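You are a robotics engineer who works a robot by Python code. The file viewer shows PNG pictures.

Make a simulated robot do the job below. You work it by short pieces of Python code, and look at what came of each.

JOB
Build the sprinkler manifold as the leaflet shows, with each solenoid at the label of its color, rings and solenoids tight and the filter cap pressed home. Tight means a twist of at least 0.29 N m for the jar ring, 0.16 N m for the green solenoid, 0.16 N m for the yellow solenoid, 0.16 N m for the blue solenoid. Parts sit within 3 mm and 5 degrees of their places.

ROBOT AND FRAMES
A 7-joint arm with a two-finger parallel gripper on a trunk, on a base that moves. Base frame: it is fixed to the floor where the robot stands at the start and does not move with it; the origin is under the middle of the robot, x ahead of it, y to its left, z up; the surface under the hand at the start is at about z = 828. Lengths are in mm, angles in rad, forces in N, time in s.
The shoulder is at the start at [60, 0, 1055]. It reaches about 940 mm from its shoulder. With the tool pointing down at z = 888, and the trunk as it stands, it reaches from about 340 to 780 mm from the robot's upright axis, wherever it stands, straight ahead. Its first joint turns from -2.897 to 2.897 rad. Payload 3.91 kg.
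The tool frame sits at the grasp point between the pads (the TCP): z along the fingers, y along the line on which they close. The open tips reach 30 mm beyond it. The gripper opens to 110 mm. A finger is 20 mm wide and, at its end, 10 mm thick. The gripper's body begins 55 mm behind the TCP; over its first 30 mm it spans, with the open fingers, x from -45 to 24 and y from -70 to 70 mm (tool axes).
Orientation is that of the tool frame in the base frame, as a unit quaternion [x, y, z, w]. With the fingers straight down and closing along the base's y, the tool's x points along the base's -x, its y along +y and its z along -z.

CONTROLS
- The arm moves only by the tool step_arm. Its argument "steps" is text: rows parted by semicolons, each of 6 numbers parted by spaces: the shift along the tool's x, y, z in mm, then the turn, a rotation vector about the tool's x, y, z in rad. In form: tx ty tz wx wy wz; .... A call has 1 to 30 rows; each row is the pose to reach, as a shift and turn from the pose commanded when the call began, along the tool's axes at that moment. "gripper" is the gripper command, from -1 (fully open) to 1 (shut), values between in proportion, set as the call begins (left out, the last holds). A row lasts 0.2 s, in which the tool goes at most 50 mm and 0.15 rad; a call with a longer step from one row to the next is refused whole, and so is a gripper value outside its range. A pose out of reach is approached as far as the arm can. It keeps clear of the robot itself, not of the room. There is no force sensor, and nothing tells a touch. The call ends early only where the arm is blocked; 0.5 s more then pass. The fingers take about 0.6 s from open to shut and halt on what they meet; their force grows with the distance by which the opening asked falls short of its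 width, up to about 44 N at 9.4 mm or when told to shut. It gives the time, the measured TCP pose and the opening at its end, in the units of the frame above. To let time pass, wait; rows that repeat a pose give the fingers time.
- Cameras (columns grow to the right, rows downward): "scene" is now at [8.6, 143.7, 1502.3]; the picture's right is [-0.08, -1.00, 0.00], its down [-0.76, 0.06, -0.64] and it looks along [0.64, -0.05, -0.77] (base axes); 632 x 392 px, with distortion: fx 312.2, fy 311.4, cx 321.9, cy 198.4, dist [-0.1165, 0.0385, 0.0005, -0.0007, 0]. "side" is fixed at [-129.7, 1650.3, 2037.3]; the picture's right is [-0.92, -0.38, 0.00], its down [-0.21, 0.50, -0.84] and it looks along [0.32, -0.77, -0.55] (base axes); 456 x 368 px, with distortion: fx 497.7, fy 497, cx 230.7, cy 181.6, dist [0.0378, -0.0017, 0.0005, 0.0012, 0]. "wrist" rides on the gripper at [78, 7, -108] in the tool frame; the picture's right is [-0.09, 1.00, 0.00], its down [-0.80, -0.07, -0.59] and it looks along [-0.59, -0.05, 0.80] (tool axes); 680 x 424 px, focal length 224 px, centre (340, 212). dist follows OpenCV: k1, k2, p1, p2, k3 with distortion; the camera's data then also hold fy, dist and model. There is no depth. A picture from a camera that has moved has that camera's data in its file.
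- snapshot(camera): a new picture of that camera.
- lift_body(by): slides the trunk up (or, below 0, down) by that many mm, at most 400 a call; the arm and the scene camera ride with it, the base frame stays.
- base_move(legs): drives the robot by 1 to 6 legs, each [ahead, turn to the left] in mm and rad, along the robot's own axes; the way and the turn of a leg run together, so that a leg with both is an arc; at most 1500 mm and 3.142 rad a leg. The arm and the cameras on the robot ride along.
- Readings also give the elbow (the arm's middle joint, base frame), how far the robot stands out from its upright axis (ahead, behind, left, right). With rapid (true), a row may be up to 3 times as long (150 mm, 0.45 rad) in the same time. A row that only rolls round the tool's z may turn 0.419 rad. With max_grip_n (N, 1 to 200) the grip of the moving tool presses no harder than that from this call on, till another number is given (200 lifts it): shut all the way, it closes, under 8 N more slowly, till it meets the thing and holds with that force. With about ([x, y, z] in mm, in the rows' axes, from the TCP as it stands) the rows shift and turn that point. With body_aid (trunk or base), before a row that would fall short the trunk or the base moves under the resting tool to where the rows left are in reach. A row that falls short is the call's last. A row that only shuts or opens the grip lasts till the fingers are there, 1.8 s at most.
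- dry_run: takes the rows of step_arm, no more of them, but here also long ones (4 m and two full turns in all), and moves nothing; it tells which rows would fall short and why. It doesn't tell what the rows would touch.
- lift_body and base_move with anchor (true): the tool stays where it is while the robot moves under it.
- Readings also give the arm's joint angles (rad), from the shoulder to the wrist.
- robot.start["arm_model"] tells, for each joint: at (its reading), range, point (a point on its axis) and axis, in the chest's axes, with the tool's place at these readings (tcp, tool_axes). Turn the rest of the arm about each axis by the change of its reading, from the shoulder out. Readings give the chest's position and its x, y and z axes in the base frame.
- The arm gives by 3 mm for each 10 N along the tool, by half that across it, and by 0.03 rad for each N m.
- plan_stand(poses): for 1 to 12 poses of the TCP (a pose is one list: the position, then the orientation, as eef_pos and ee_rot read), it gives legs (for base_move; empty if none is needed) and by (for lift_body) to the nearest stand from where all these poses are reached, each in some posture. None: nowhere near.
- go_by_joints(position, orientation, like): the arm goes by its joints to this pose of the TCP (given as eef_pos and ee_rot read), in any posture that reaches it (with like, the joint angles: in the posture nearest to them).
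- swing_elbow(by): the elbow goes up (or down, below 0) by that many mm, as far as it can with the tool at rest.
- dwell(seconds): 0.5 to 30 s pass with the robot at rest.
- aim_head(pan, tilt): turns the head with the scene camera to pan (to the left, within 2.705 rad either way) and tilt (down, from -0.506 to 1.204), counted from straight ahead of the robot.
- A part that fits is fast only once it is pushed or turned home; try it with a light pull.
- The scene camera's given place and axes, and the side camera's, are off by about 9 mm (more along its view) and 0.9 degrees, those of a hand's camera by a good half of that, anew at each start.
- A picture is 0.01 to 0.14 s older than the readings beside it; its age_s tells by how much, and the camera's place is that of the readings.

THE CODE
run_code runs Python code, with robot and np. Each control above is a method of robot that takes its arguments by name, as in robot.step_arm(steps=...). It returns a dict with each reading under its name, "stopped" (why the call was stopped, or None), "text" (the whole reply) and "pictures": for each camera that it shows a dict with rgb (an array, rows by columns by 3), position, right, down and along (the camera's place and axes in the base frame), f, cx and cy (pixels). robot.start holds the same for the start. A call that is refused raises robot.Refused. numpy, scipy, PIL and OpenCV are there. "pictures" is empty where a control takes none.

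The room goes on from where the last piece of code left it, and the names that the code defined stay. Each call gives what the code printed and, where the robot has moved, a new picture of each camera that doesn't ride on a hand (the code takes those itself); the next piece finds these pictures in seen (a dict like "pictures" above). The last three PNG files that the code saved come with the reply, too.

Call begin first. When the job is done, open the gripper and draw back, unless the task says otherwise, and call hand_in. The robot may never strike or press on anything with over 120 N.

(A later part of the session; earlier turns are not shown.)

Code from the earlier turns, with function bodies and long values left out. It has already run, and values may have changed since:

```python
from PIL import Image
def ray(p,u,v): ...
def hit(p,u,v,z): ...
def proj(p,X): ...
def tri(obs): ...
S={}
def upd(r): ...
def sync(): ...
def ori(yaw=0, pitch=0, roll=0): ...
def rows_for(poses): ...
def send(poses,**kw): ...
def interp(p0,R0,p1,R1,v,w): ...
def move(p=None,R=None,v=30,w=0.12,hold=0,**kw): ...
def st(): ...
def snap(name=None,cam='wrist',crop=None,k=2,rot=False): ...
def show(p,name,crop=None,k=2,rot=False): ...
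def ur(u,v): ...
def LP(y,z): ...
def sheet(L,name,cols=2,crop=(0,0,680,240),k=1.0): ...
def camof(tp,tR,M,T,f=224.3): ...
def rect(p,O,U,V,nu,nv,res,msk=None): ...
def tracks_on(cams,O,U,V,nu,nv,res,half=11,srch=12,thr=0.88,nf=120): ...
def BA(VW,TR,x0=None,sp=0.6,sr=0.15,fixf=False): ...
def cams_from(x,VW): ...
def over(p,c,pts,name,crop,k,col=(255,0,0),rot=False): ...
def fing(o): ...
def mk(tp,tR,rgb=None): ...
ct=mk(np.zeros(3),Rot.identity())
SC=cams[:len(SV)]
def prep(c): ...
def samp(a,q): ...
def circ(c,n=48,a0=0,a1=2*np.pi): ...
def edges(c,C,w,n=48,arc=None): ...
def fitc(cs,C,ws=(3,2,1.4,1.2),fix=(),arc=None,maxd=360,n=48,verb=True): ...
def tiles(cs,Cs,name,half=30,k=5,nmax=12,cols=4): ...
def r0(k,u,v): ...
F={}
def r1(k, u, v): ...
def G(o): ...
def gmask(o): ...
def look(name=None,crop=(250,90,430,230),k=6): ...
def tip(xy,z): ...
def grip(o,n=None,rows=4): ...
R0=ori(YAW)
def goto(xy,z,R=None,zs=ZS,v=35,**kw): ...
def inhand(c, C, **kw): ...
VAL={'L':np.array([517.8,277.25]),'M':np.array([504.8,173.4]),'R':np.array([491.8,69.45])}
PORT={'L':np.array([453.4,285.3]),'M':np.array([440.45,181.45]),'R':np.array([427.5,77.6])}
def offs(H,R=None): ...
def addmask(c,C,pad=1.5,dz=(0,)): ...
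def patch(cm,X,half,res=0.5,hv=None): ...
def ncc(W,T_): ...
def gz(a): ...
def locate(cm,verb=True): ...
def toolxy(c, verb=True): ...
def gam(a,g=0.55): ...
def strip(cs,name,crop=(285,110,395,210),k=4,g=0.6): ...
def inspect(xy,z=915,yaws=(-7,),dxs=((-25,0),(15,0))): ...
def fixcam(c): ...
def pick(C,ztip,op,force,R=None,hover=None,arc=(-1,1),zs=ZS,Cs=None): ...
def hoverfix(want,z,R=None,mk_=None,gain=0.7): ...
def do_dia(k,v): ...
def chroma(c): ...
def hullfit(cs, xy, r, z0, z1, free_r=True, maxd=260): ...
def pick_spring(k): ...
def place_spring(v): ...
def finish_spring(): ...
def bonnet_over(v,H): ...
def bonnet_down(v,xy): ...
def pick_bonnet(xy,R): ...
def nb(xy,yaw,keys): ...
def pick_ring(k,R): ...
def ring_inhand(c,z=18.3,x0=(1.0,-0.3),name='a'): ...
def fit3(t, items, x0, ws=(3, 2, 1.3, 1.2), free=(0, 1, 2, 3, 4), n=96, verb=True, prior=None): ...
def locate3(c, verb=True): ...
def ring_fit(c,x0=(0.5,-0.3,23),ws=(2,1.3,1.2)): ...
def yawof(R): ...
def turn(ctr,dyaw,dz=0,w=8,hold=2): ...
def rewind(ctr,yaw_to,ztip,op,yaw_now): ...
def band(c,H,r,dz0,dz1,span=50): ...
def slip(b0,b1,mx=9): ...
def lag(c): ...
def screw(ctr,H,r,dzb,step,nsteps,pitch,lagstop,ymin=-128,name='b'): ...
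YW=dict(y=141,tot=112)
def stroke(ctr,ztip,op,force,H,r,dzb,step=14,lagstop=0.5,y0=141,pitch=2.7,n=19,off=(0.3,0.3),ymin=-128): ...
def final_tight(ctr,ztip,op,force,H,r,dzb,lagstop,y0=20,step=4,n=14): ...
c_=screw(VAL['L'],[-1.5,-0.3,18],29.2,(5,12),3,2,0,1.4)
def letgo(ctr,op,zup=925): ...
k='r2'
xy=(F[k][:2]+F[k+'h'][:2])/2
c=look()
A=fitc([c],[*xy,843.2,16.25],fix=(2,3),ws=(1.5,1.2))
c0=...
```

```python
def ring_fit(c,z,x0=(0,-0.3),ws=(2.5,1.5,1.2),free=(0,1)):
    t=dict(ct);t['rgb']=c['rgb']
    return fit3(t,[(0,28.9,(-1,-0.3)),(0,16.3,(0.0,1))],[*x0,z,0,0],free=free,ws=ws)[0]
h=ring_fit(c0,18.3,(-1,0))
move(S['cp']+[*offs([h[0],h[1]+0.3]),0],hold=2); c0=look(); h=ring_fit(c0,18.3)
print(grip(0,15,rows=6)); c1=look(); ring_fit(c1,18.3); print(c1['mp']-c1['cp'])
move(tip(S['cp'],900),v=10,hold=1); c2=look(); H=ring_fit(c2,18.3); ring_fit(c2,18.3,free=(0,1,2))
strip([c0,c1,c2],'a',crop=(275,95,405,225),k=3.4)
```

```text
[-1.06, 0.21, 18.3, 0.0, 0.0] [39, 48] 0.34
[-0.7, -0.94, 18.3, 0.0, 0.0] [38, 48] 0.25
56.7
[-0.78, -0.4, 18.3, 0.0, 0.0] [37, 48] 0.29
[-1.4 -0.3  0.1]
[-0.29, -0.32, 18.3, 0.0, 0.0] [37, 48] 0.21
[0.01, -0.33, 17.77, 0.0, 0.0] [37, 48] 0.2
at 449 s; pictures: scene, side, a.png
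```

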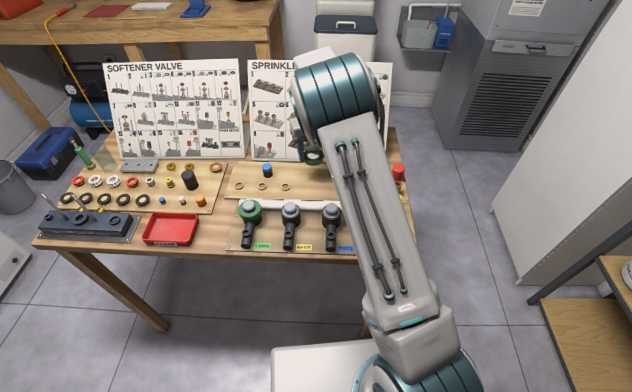

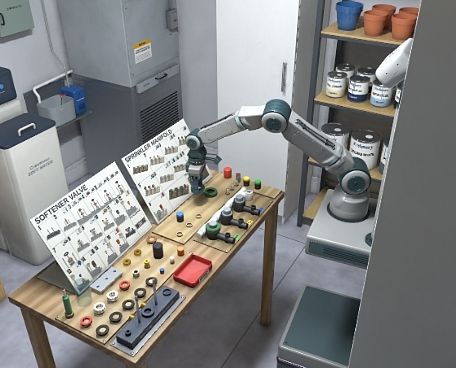

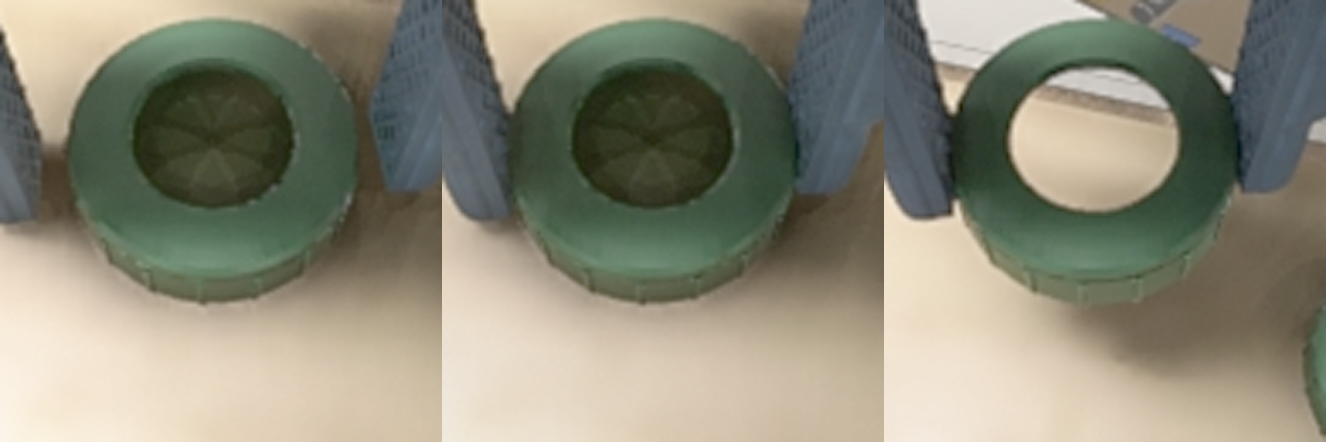

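```python
def ring_on(v,H):
    want=VAL[v]-offs(H,R0)
    xy,c3=hoverfix(want,900)
    move(tip(xy,877),v=4,hold=2); ca=look(); P_=locate3(ca); e_=P_[:2]-want; print(e_); xy=xy-0.6*e_
    L=[ca]
    for z in (873,870,868,866):
        move(tip(xy,z),v=1.5,hold=2); c_=look(); P_=locate3(c_); L.append(c_)
        if P_[2]-c_['cp'][2]>1.3: break
    strip(L[-3:],'a',crop=(275,95,405,225),k=3.4); print('ring top',P_[2]-H[2])
ring_on('M',[-0.4,-0.3,18.3])
```

```text
[('beds', [0.65, 0.25]), ('pots', [0.58, 0.0])]
port M [-0.11, 0.4]
err [-0.6, -1.03]
n 4 pos [504.22, 173.63, 907.2] -cmd [-0.63, -0.83, 0.2] read-cmd [-0.5, -0.6, 0.4] rot [0.15, 0.09, 0.21]
[-0.2 -0.1]
n 4 pos [504.56, 174.05, 903.09] -cmd [-0.42, -0.48, 0.09] read-cmd [-0.1, -0.2, -0.0] rot [0.16, 0.09, 0.2]
n 4 pos [504.38, 173.81, 900.24] -cmd [-0.61, -0.72, 0.24] read-cmd [-0.6, -0.5, 0.4] rot [0.14, -0.03, 0.21]
n 4 pos [504.25, 173.8, 900.2] -cmd [-0.74, -0.73, 2.2] read-cmd [-0.6, -0.5, 2.4] rot [0.07, -0.04, 0.2]
ring top 881.9024508370172
at 457 s; pictures: scene, side, a.png
```

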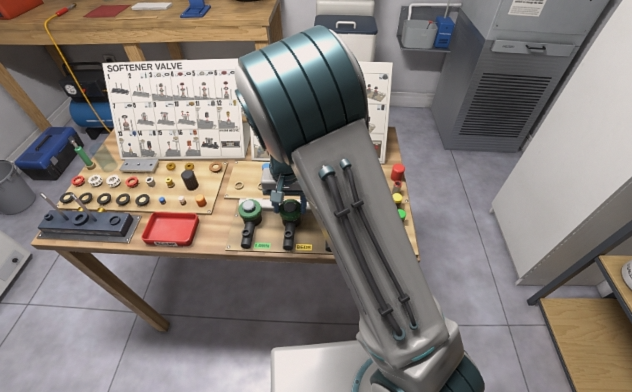

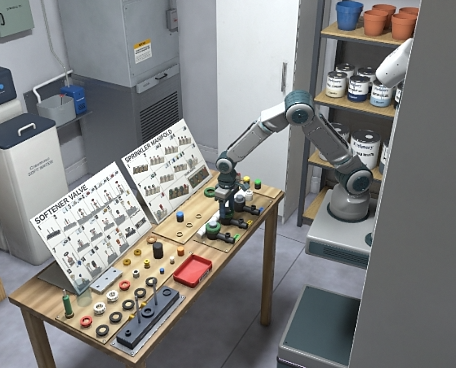

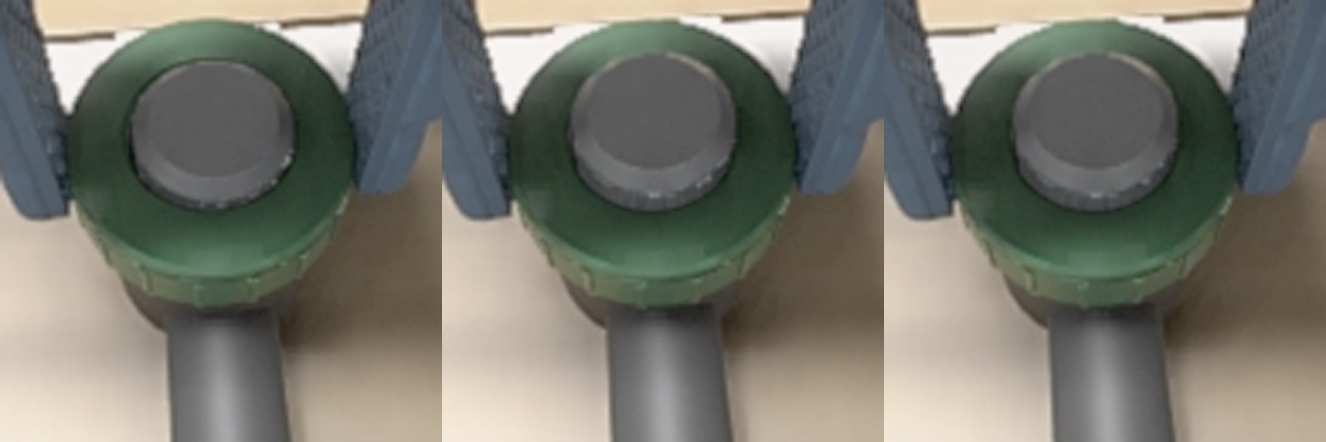

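```python
def screw(ctr,H,r,dzb,step,nsteps,pitch,lagstop,ymin=-128,name='b',quiet=False):
    c_=look(); im,b0=band(c_,H,r,*dzb); ims=[im]; log=[]; S['hit']=False
    for i in range(nsteps):
        if YW['y']-step<ymin: break
        turn(ctr,-step,dz=-pitch*step/360,w=5); YW['y']-=step; YW['tot']+=step
        c_=look(); im,b1=band(c_,H,r,*dzb); ims.append(im); sl=slip(b0,b1); b0=b1
        log.append('yaw %d tot %d open %.1f lag %.2f dxyz %s z %.1f slip %.1f (%.2f)'%(YW['y'],YW['tot'],S['open'],lag(c_),(c_['mp']-c_['cp']).round(1).tolist(),c_['mp'][2],*sl))
        if lag(c_)>lagstop or (abs(sl[0])>2.5 and sl[1]>0.6): S['hit']=True;break
    print('\n'.join(log if not quiet else log[:1]+log[-(4 if S['hit'] else 1):]))
    a=np.vstack(ims);a=a/np.percentile(a,99)*255
    Image.fromarray(np.clip(a,0,255).astype(np.uint8)).resize((a.shape[1]*4,a.shape[0]*3),Image.BICUBIC).save(name+'.png')
    return c_
def stroke(ctr,ztip,op,force,H,r,dzb,step=14,lagstop=0.6,y0=141,pitch=2.3,n=19,off=(0.3,0.3),ymin=-128,quiet=True):
    rewind(ctr,y0,ztip,op,YW['y']); YW['y']=y0
    move(tip(ctr+off,ztip),hold=1); c0=look()
    print('free lag %.2f'%lag(c0),(c0['mp']-c0['cp']),'grip',grip(0,force,rows=6))
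    move(tip(ctr+off,ztip-0.7),hold=1)
    return screw(ctr+off,H,r,dzb,step,n,pitch,lagstop,ymin=ymin,quiet=quiet)
def pull(d=4):
    move(S['cp']+[0,0,d],v=2,hold=2); a=look(); move(S['cp']-[0,0,d],v=2,hold=2); b=look(); print('pull: rise %.1f'%(a['mp'][2]-b['mp'][2]))
YW=dict(y=-7,tot=0); ctr=VAL['M']
move(S['cp']+[0,0,0.7]); 
c_=screw(ctr+[0.5,0.5],[-0.4,-0.3,18.3],29.2,(5,12),14,8,2.5,0.65,quiet=True)
if not S['hit']:
    c_=stroke(ctr,868.5,70,15,[0,-0.3,18],29.2,(5,12),off=(0.6,0.6)); pull()
show(c_,'a',(270,90,410,230),4,True)
```

```text
yaw -21 tot 14 open 56.3 lag 0.17 dxyz [-0.7, -0.4, 1.2] z 899.8 slip 0.0 (0.93)
yaw -119 tot 112 open 56.3 lag -0.05 dxyz [-0.5, -0.7, 2.2] z 900.1 slip -0.5 (0.91)
free lag -0.03 [-1.9 -2.3  0.1] grip 57.1
yaw 127 tot 126 open 57.1 lag 0.10 dxyz [-0.7, -0.9, 1.0] z 898.7 slip 0.0 (0.90)
yaw -125 tot 378 open 57.0 lag 0.26 dxyz [-0.5, -1.4, 0.8] z 896.9 slip 0.0 (0.96)
pull: rise 0.0
at 500 s; pictures: scene, side, b.png, a.png
```

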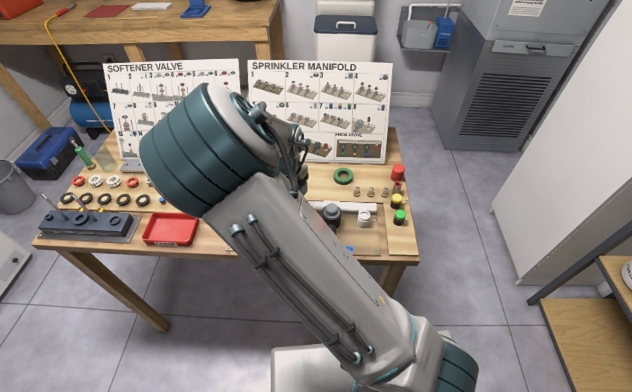

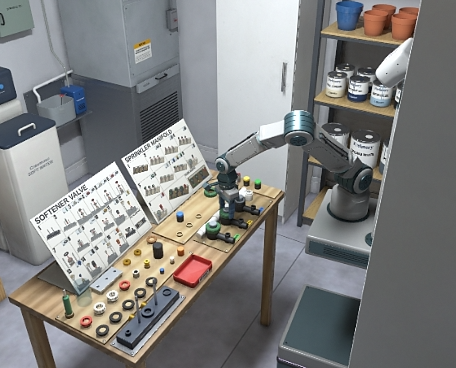

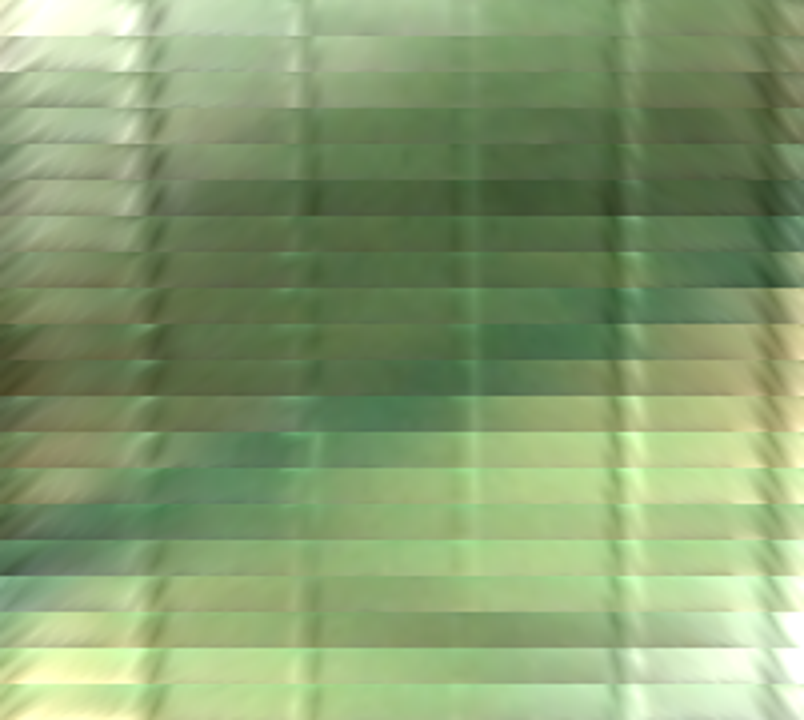

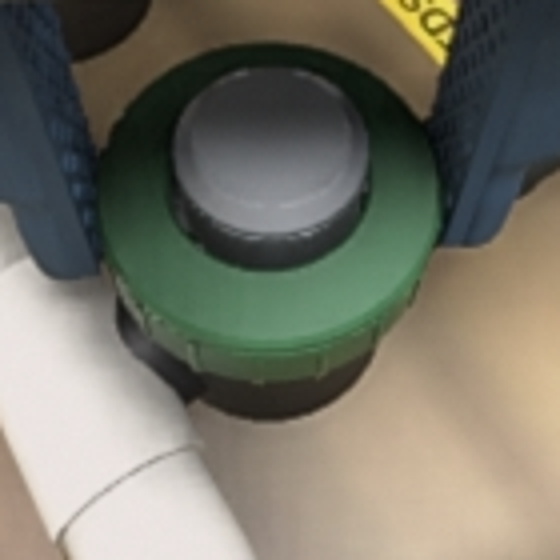

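```python
for zt in (866.5,865,864):
    c_=stroke(ctr,zt,70,15,[0,-0.3,18],29.2,(5,12),off=(0.8,1.1))
    if S['hit']:break
show(c_,'a',(270,90,410,230),4,True)
```

```text
free lag 0.09 [-1.4 -1.6 -0.8] grip 57.4
yaw 127 tot 392 open 57.4 lag 0.33 dxyz [-1.4, -1.5, 0.2] z 896.0 slip 0.0 (0.92)
yaw -125 tot 644 open 57.4 lag 0.18 dxyz [-0.7, -0.5, 1.2] z 895.3 slip 0.0 (0.96)
free lag 0.17 [-0.8 -0.8 -0.2] grip 57.7
yaw 127 tot 658 open 57.7 lag 0.12 dxyz [-0.8, -0.6, -0.1] z 894.1 slip 0.0 (0.88)
yaw -125 tot 910 open 57.7 lag 0.39 dxyz [-0.6, -0.6, 0.7] z 893.3 slip 0.0 (0.96)
free lag -0.17 [-0.8 -2.2 -0.6] grip 57.3
yaw 127 tot 924 open 57.2 lag 0.15 dxyz [-0.6, -2.1, 0.2] z 893.4 slip 0.0 (0.93)
yaw -41 tot 1092 open 57.4 lag 0.41 dxyz [-0.6, -1.5, 0.2] z 892.3 slip -0.5 (0.72)
yaw -55 tot 1106 open 56.0 lag 0.26 dxyz [-0.4, -1.0, 0.0] z 892.1 slip 9.0 (0.48)
yaw -69 tot 1120 open 56.0 lag 0.56 dxyz [-0.2, -1.2, -0.4] z 891.5 slip -0.5 (0.83)
yaw -83 tot 1134 open 56.0 lag 1.18 dxyz [-0.5, -1.3, -0.4] z 891.5 slip -2.0 (0.77)
at 590 s; pictures: scene, side, b.png, a.png
```

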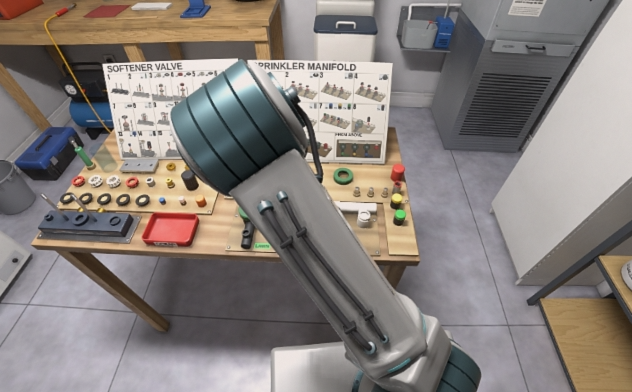

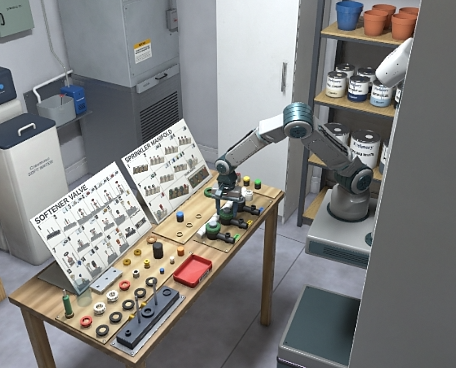

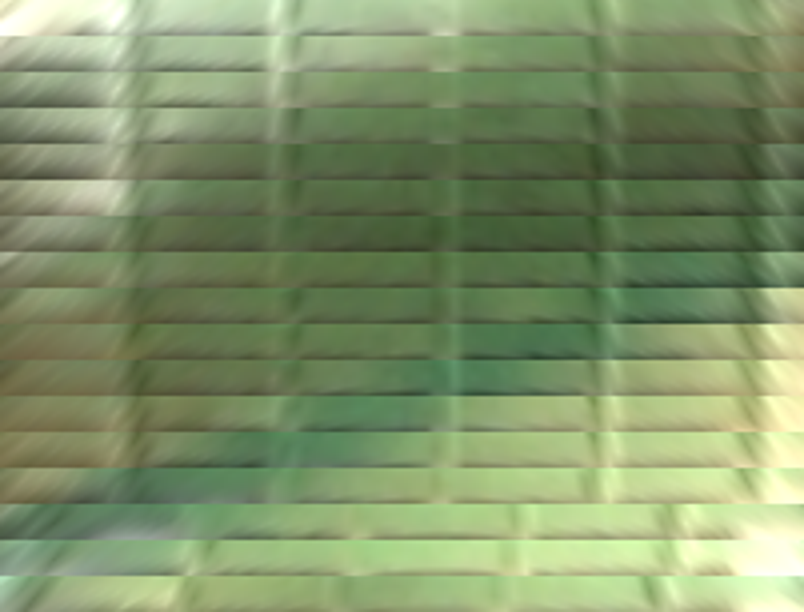

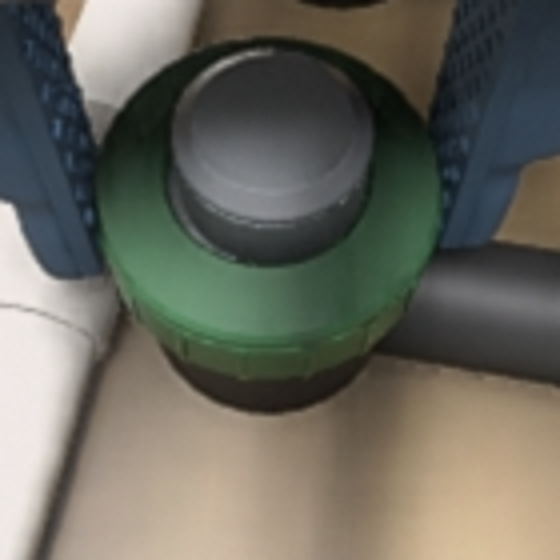

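```python
turn(ctr,0.8,hold=0); YW['y']+=0.8
c_=final_tight(ctr+[0.8,1.1],864.5,70,22,[0,-0.3,19],29.2,(5,12),1.1,y0=10,step=3)
show(c_,'a',(270,90,410,230),4,True)
```

```text
free lag 0.18
grip 55.5
lag after grip 0.18
yaw 7 tot 1137 open 55.5 lag 1.03 dxyz [0.4, -0.4, -2.0] z 892.5 slip 0.0 (0.95)
yaw 4 tot 1140 open 55.5 lag 1.29 dxyz [-0.4, -0.6, -2.2] z 892.3 slip 0.0 (0.92)
at 598 s; pictures: scene, side, b.png, a.png
```

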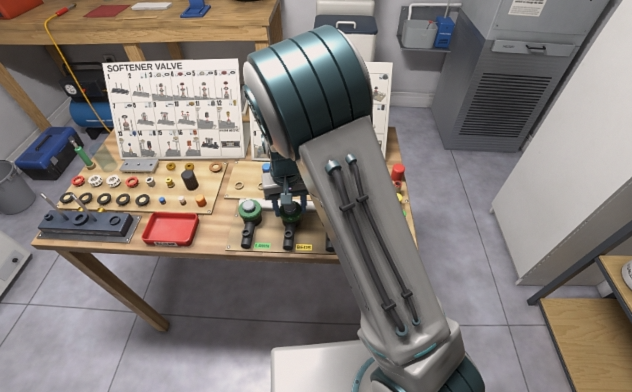

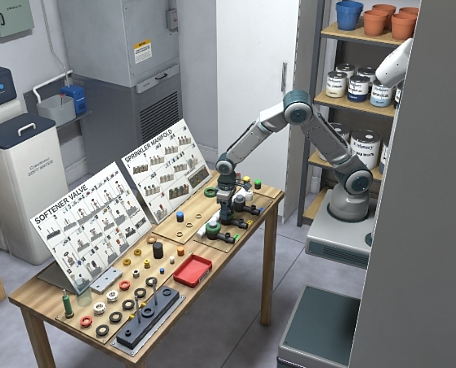

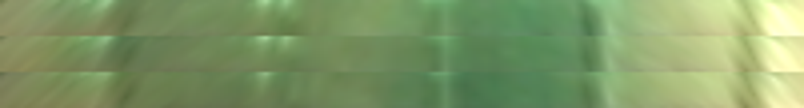

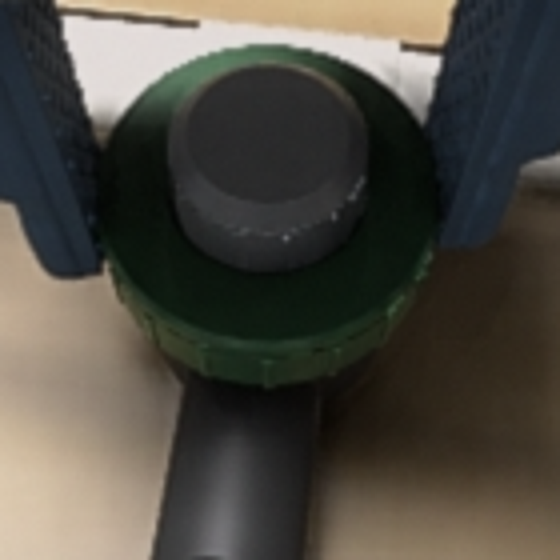

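```python
letgo(ctr+[0.8,1.1],70)
def resync(pts,z=925):
    D=[];Rr=[]
    for xy in pts:
        move(tip(xy,z),R0,hold=2); c_=look(); D.append(locate3(c_)-c_['cp']); Rr.append((c_['tR']*S['cR'].inv()).as_rotvec())
    d_=np.mean(D,0);r_=np.mean(Rr,0);print('offset',d_,np.std(D,0),np.degrees(r_).round(2).tolist()); return d_,r_
d_,r_=resync([(500,180),(480,120),(510,80),(470,60),(500,30),(490,100)])
```

```text
n 6 pos [499.16, 179.22, 954.09] -cmd [-0.84, -0.78, -0.91] read-cmd [-0.1, -0.2, -0.8] rot [-0.23, -0.13, 0.05]
n 6 pos [479.09, 119.55, 954.47] -cmd [-0.91, -0.45, -0.53] read-cmd [-1.8, 0.1, -0.6] rot [-0.14, -0.08, 0.27]
n 1 pos [509.7, 80.1, 953.22] -cmd [-0.3, 0.1, -1.78] read-cmd [0.1, 0.4, -1.8] rot [-0.19, -0.03, 0.21]
n 5 pos [470.22, 60.24, 954.62] -cmd [0.22, 0.24, -0.38] read-cmd [0.5, -0.1, -0.5] rot [-0.19, -0.13, 0.24]
n 2 pos [499.49, 30.09, 954.64] -cmd [-0.51, 0.09, -0.36] read-cmd [-0.4, 0.4, -0.3] rot [-0.12, -0.08, 0.18]
n 6 pos [489.08, 99.8, 953.85] -cmd [-0.92, -0.2, -1.15] read-cmd [-1.3, 0.5, -0.8] rot [-0.23, -0.11, 0.28]
offset [-0.5 -0.2 -0.9] [0.4 0.4 0.5] [-0.18, -0.09, 0.2]
at 607 s; pictures: scene, side
```

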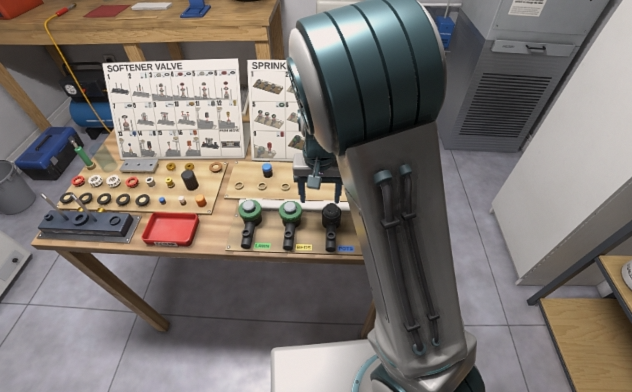

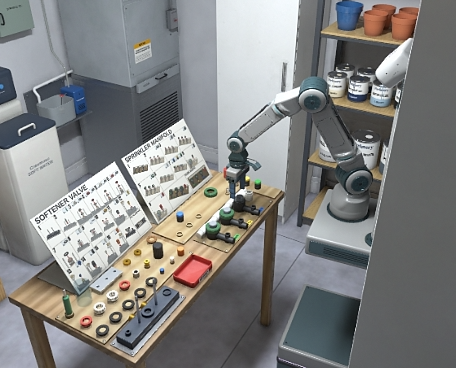

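```python
S['cp']=S['cp']+d_
k='r3';xy=(F[k][:2]+F[k+'h'][:2])/2
nb(xy,-7,['p1','p2'])
goto(xy,858,R0,zs=925); c=look()
A=fitc([c],[*xy,843.2,16.25],fix=(2,3),ws=(1.5,1.2)); print(A[:2]-c['tp'][:2])
move(tip(xy,836),v=6,hold=1); c0=look(); print(c0['mp']-c0['cp'])
move(tip(xy,831.5),v=3,hold=2); c0=look(); print(c0['mp']-c0['cp'])
h=ring_fit(c0,18.3,(-0.5,0))
move(S['cp']+[*(0.7*offs([h[0]+0.2,h[1]+0.3])),0],hold=2); c0=look(); h=ring_fit(c0,18.3)
print(grip(0,15,rows=6)); c1=look(); ring_fit(c1,18.3); print(c1['mp']-c1['cp'])
move(tip(S['cp'],900),v=10,hold=1); c2=look(); H=ring_fit(c2,18.3); ring_fit(c2,18.3,free=(0,1,2))
strip([c0,c1,c2],'a',crop=(275,95,405,225),k=3.4)
```

```text
p1 ahead -63 left -38 r 5 top 854
  p2 ahead -63 left -77 r 5 top 854
[647.53, 16.62, 843.2, 16.25] views 1 n 45 med 0.26
[-0.5  0.4]
[ 1.1 -0.1  1.4]
[-0.2  0.3  0.6]
[-0.6, -0.11, 18.3, 0.0, 0.0] [38, 47] 0.21
[0.58, -0.31, 18.3, 0.0, 0.0] [38, 48] 0.21
57.4
[0.87, -0.28, 18.3, 0.0, 0.0] [37, 48] 0.2
[ 0.6 -1.1  0.7]
[1.19, -0.32, 18.3, 0.0, 0.0] [39, 47] 0.3
[1.3, -0.32, 18.16, 0.0, 0.0] [39, 47] 0.31
at 617 s; pictures: scene, side, a.png
```

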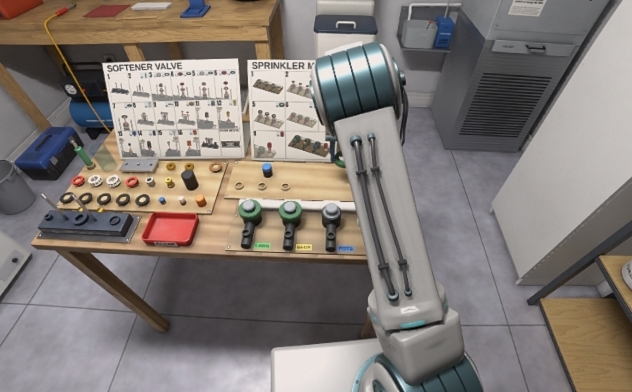

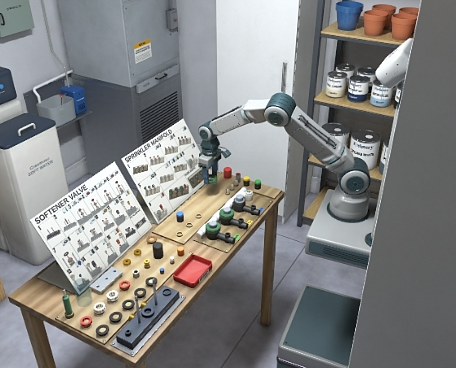

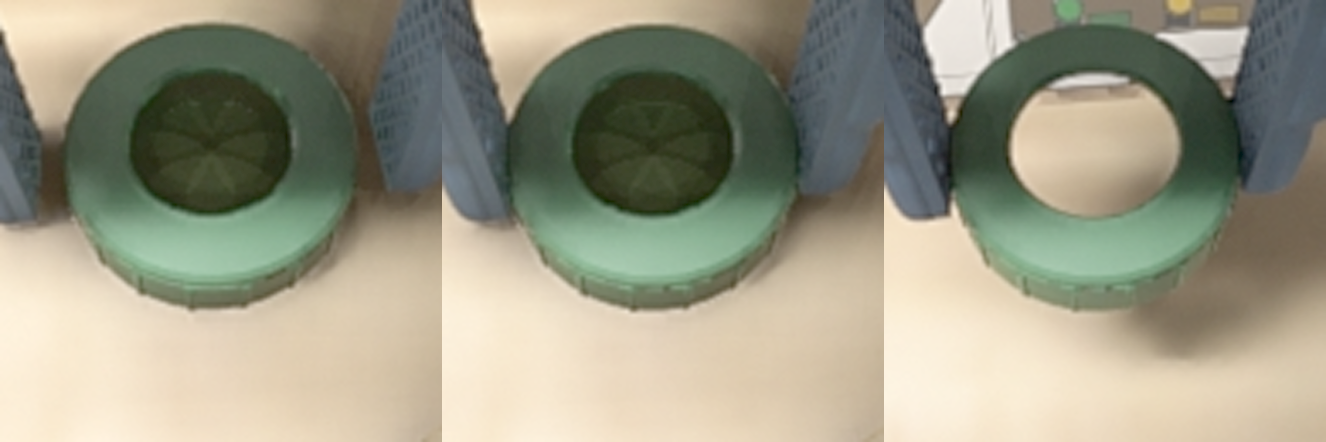

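```python
ring_on('R',[0.85,-0.3,18.7])
```

```text
[('pots', [-0.08, 0.4]), ('s3', [-0.02, 0.42])]
port R [0.15, -0.26]
err [0.2, -0.44]
n 4 pos [492.57, 69.28, 907.08] -cmd [0.04, -0.67, 0.08] read-cmd [-0.2, -0.3, -0.0] rot [-0.21, -0.02, 0.17]
[-0.1 -0.4]
n 4 pos [492.86, 69.43, 903.44] -cmd [0.26, -0.74, 0.44] read-cmd [0.3, -0.9, 0.7] rot [-0.17, -0.05, 0.2]
n 4 pos [492.71, 69.52, 900.65] -cmd [0.11, -0.65, 0.65] read-cmd [0.7, -1.1, 0.8] rot [-0.17, -0.02, 0.22]
n 4 pos [492.69, 69.48, 900.57] -cmd [0.09, -0.69, 2.57] read-cmd [0.6, -1.1, 2.7] rot [-0.17, -0.05, 0.22]
ring top 881.8740987739544
at 625 s; pictures: scene, side, a.png
```

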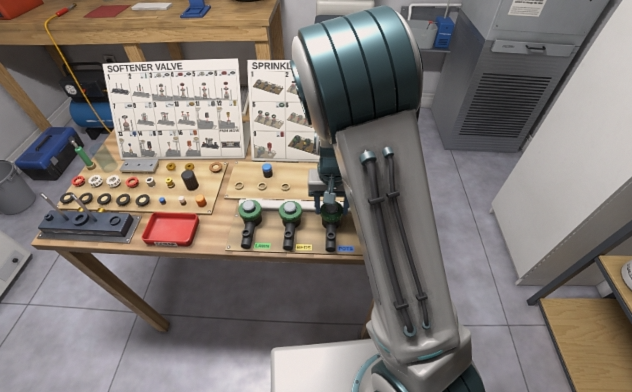

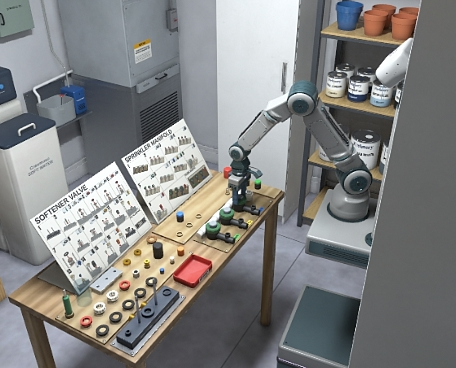

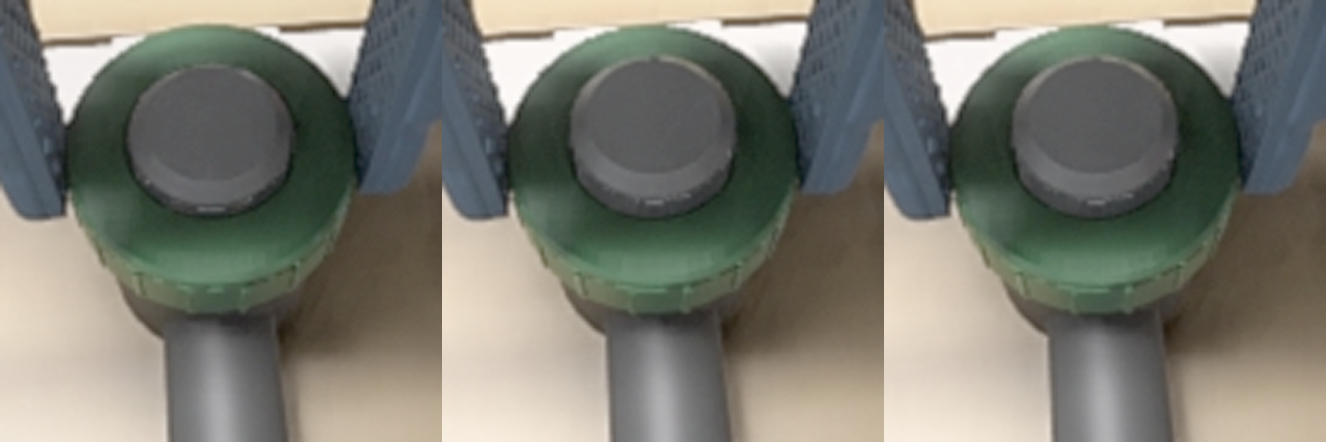

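```python
YW=dict(y=-7,tot=0); ctr=VAL['R']
move(S['cp']+[0,0,0.7]); 
c_=screw(ctr+[0,0.6],[0.85,-0.3,18.7],29.2,(5,12),14,8,2.5,0.65,quiet=True)
if not S['hit']:
    c_=stroke(ctr,868.5,70,15,[0,-0.3,18],29.2,(5,12),off=(0.2,0.8)); pull()
show(c_,'a',(270,90,410,230),4,True); st()
```

```text
yaw -21 tot 14 open 57.4 lag 0.18 dxyz [1.0, -0.7, 1.5] z 900.1 slip 0.0 (0.93)
yaw -119 tot 112 open 57.3 lag 0.17 dxyz [-0.1, -0.9, 0.8] z 898.7 slip 0.0 (0.91)
free lag -0.07 [-0.5 -0.8  0.2] grip 56.9
yaw 127 tot 126 open 56.9 lag 0.10 dxyz [-0.7, -0.7, 0.8] z 898.5 slip 0.0 (0.92)
yaw -125 tot 378 open 56.9 lag 0.26 dxyz [-0.3, -1.0, 0.1] z 896.2 slip 0.0 (0.96)
pull: rise 0.0
t 666.6 p [491.6  70.1 896.9] cmd [492.   70.2 896.1] rot err deg [0.11, -0.2, 0.28] open 56.9 q [-0.86, 0.68, -0.89, 2.07, 0.78, 0.77, 1.66]
at 667 s; pictures: scene, side, b.png, a.png
```

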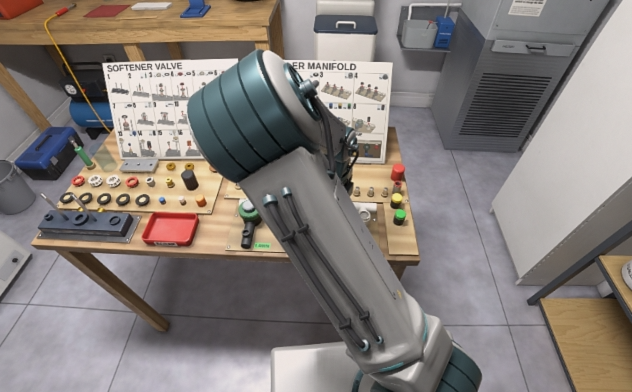

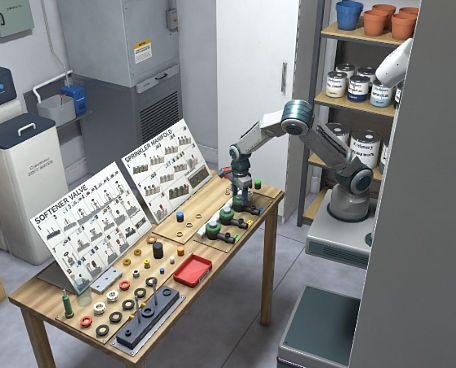

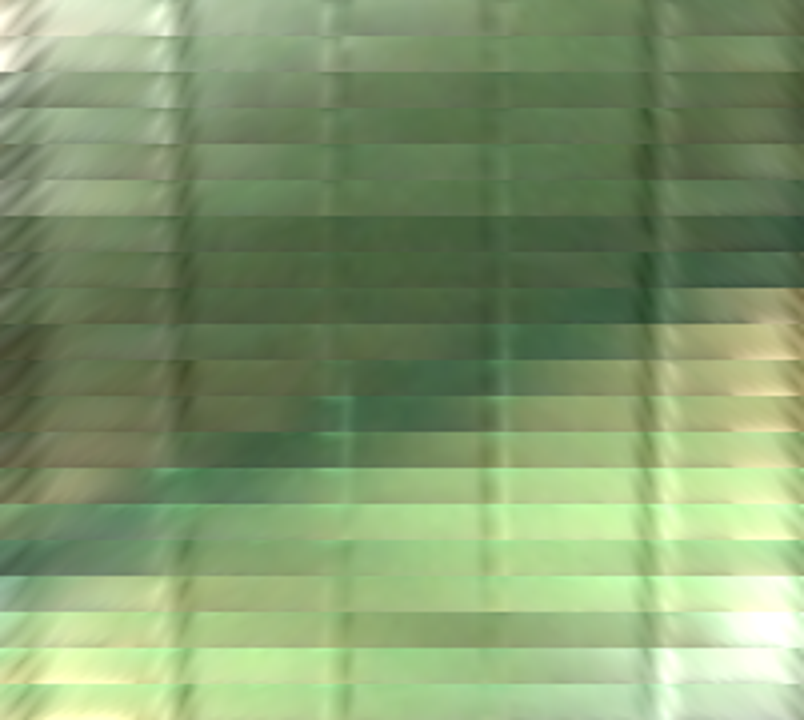

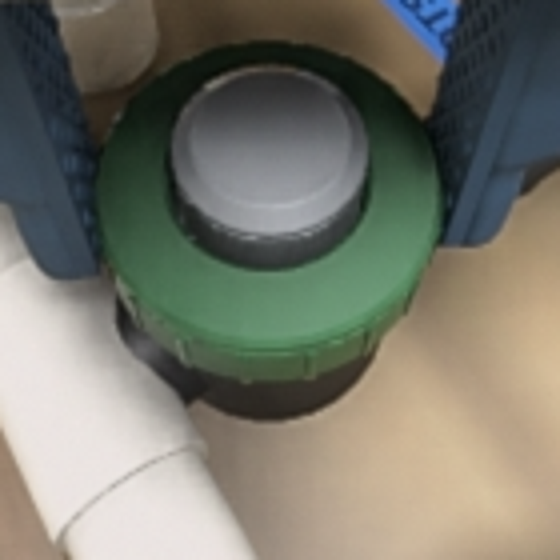

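```python
for zt in (866.5,865,864):
    c_=stroke(ctr,zt,70,15,[0,-0.3,18],29.2,(5,12),off=(0.4,0.9))
    if S['hit']:break
show(c_,'a',(270,90,410,230),4,True)
```

```text
free lag -0.21 [-0.7 -0.8  0.2] grip 56.3
yaw 127 tot 392 open 56.3 lag 0.39 dxyz [-1.1, -1.0, 0.9] z 896.6 slip 0.0 (0.89)
yaw -125 tot 644 open 56.0 lag -0.03 dxyz [-0.9, -2.4, 1.1] z 895.2 slip 0.0 (0.95)
free lag -0.04 [-0.8 -1.2 -0.7] grip 56.2
yaw 127 tot 658 open 56.2 lag 0.12 dxyz [-0.9, -0.9, 0.1] z 894.3 slip 0.0 (0.92)
yaw -125 tot 910 open 56.3 lag 0.10 dxyz [-0.7, -0.4, 0.4] z 893.0 slip 0.0 (0.97)
free lag -0.01 [-0.6 -0.4 -0.3] grip 57.0
yaw 127 tot 924 open 57.0 lag 0.24 dxyz [-0.8, -1.7, 0.3] z 893.5 slip 0.0 (0.90)
yaw -13 tot 1064 open 57.0 lag 0.38 dxyz [-0.2, -1.1, -0.3] z 892.0 slip 0.0 (0.87)
yaw -27 tot 1078 open 57.0 lag 0.36 dxyz [0.1, -1.1, 0.2] z 892.4 slip 0.0 (0.77)
yaw -41 tot 1092 open 57.0 lag 0.54 dxyz [-0.4, -1.2, 0.1] z 892.2 slip 0.0 (0.79)
yaw -55 tot 1106 open 57.0 lag 0.92 dxyz [0.4, -0.7, -0.0] z 892.0 slip 0.0 (0.85)
at 754 s; pictures: scene, side, b.png, a.png
```

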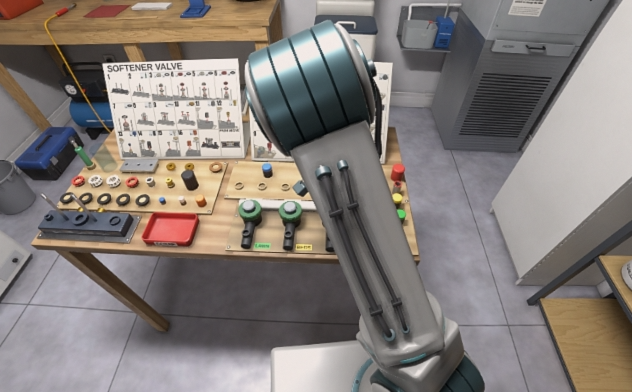

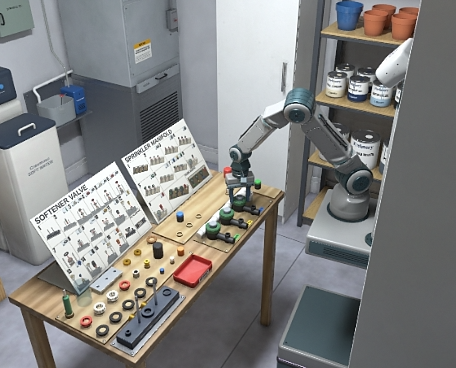

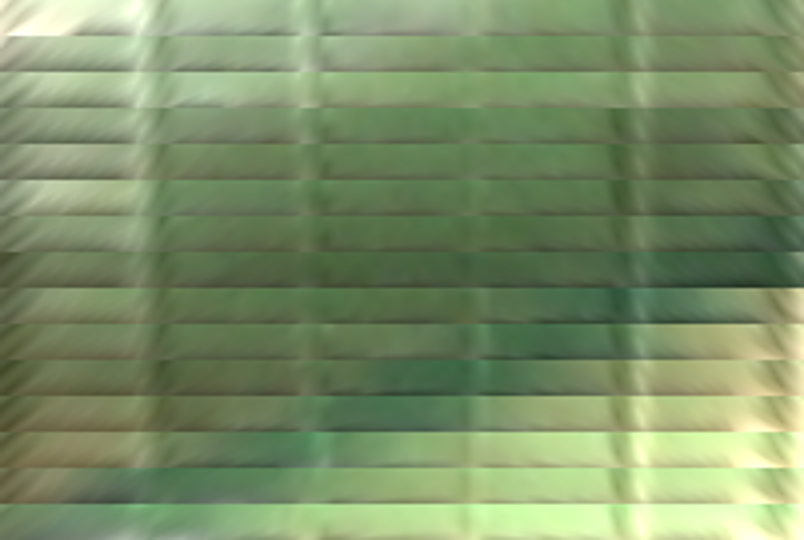

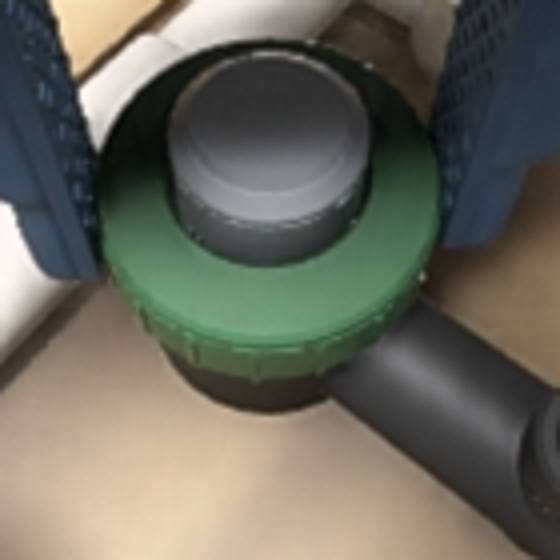

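```python
turn(ctr,0.8,hold=0); YW['y']+=0.8
c_=final_tight(ctr+[0.4,0.9],864,70,22,[0,-0.3,19],29.2,(5,12),1.22,y0=15,step=3,n=9)
show(c_,'a',(270,90,410,230),4,True)
```

```text
free lag -0.04
grip 56.0
lag after grip -0.06
yaw 12 tot 1109 open 56.0 lag 0.44 dxyz [1.2, -0.7, -0.9] z 893.1 slip -2.5 (0.87)
yaw 9 tot 1112 open 56.0 lag 0.95 dxyz [0.7, -0.9, -1.1] z 892.9 slip 0.0 (0.86)
yaw 6 tot 1115 open 56.0 lag 0.82 dxyz [0.5, -0.7, -0.3] z 893.7 slip 0.0 (0.87)
yaw 3 tot 1118 open 56.0 lag 0.96 dxyz [0.9, -1.1, -0.4] z 893.6 slip 0.0 (0.93)
yaw 0 tot 1121 open 56.0 lag 1.00 dxyz [0.8, -0.6, -0.5] z 893.5 slip 0.0 (0.91)
yaw -3 tot 1124 open 56.0 lag 1.13 dxyz [0.6, -0.9, -0.9] z 893.1 slip -0.5 (0.92)
yaw -6 tot 1127 open 56.0 lag 1.29 dxyz [0.5, -1.0, -0.5] z 893.5 slip 0.0 (0.93)
at 765 s; pictures: scene, side, b.png, a.png
```

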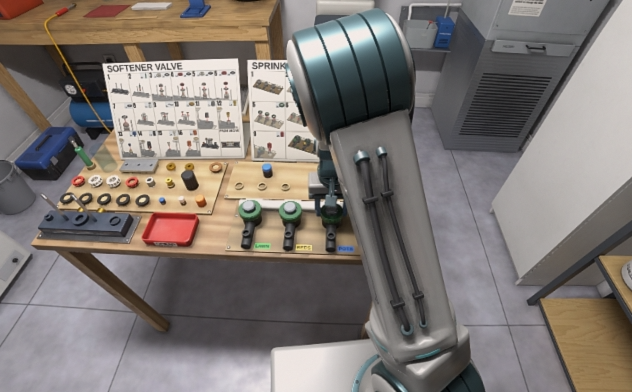

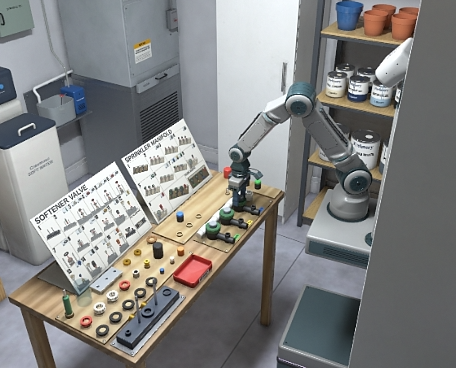

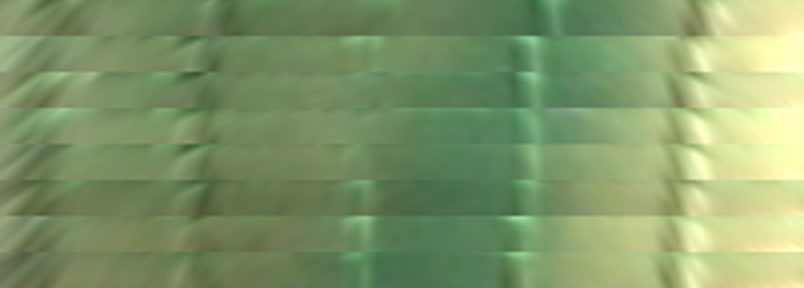

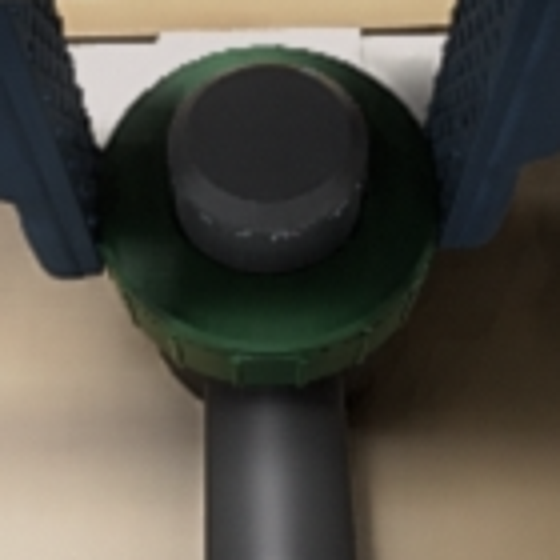

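```python
letgo(ctr+[0.4,0.9],70)
grip(110,rows=1)
cs=[]
for xy,y in [((590,-50),-7),((650,-55),-7),((600,-110),20),((500,70),-7),((450,30),-7),((440,130),-7),((515,175),-7),((455,235),-7),((528,278),-7),((470,330),-7)]:
    move(tip(xy,912),ori(y),hold=2); c_=look()
    if xy[0]<560:
        P_=locate3(c_); c_['position']=c_['position']+P_-c_['tp']; c_['tp']=P_
    cs.append(c_)
for k in ['p1','p2','p3']:
    print(k);F[k]=fitc(SC+cs[:3],[*F[k][:2],854.5,4.8],arc=(-1,1),ws=(1.5,1.2),fix=(3,)); F[k+'h']=fitc(SC+cs[:3],[*F[k][:2],832.5,9.8],arc=(-0.2,1),ws=(1.5,1.2))
Image.fromarray(np.vstack([tiles(cs[:3],[F[k],F[k+'h']],None,half=24,k=7,nmax=3,cols=3) for k in ['p1','p2','p3']])).save('a.png')
PO={}
for v in 'LMR':
    print(v);PO[v]=[fitc(cs[3:],[*PORT[v],862.3,10.2],ws=(1.3,1.2),maxd=230),fitc(cs[3:],[*PORT[v],861.7,6.85],ws=(1.3,1.2),maxd=230)]
Image.fromarray(gam(np.vstack([tiles(cs[3:],PO[v],None,half=22,k=7,nmax=4) for v in 'LMR']),0.6)).save('b.png')
```

```text
n 4 pos [499.76, 69.34, 942.08] -cmd [-0.24, -0.66, 0.08] read-cmd [-0.6, -0.6, 0.3] rot [-0.22, -0.11, -0.01]
n 4 pos [450.45, 29.62, 941.8] -cmd [0.45, -0.38, -0.2] read-cmd [-0.1, -0.4, 0.2] rot [-0.09, -0.08, 0.03]
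n 5 pos [439.23, 131.27, 940.35] -cmd [-0.77, 1.27, -1.65] read-cmd [-0.6, 1.4, -1.2] rot [-0.2, -0.03, -0.01]
n 3 pos [514.82, 174.98, 940.45] -cmd [-0.18, -0.02, -1.55] read-cmd [0.1, -0.4, -0.7] rot [-0.15, 0.04, 0.01]
n 5 pos [454.24, 234.76, 940.57] -cmd [-0.76, -0.24, -1.43] read-cmd [-1.2, -0.8, -0.8] rot [-0.2, -0.2, 0.01]
n 4 pos [527.77, 277.06, 941.04] -cmd [-0.23, -0.94, -0.96] read-cmd [-0.4, -0.8, -1.4] rot [-0.16, -0.01, 0.03]
n 3 pos [469.04, 329.24, 942.54] -cmd [-0.96, -0.76, 0.54] read-cmd [-1.7, -0.3, 0.5] rot [-0.08, -0.07, -0.0]
p1
[581.09, -12.93, 854.12, 4.8] views 15 n 573 med 0.27
[581.06, -13.02, 829.79, 10.32] views 17 n 407 med 0.19
p2
[576.27, -52.46, 853.56, 4.8] views 14 n 527 med 0.23
[576.13, -52.67, 829.4, 10.22] views 15 n 359 med 0.24
p3
[571.33, -92.14, 853.87, 4.8] views 13 n 501 med 0.26
[571.47, -92.55, 833.2, 9.27] views 13 n 254 med 0.21
L
[453.47, 285.62, 862.99, 9.88] views 4 n 161 med 0.33
[453.79, 285.68, 860.15, 6.87] views 4 n 160 med 0.35
M
[440.54, 181.64, 862.72, 10.24] views 5 n 190 med 0.3
[440.49, 181.35, 861.33, 6.75] views 5 n 206 med 0.37
R
[427.25, 77.68, 862.97, 10.15] views 4 n 160 med 0.26
[427.29, 77.41, 861.56, 7.03] views 4 n 165 med 0.35
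at 783 s; pictures: scene, side, a.png, b.png
```

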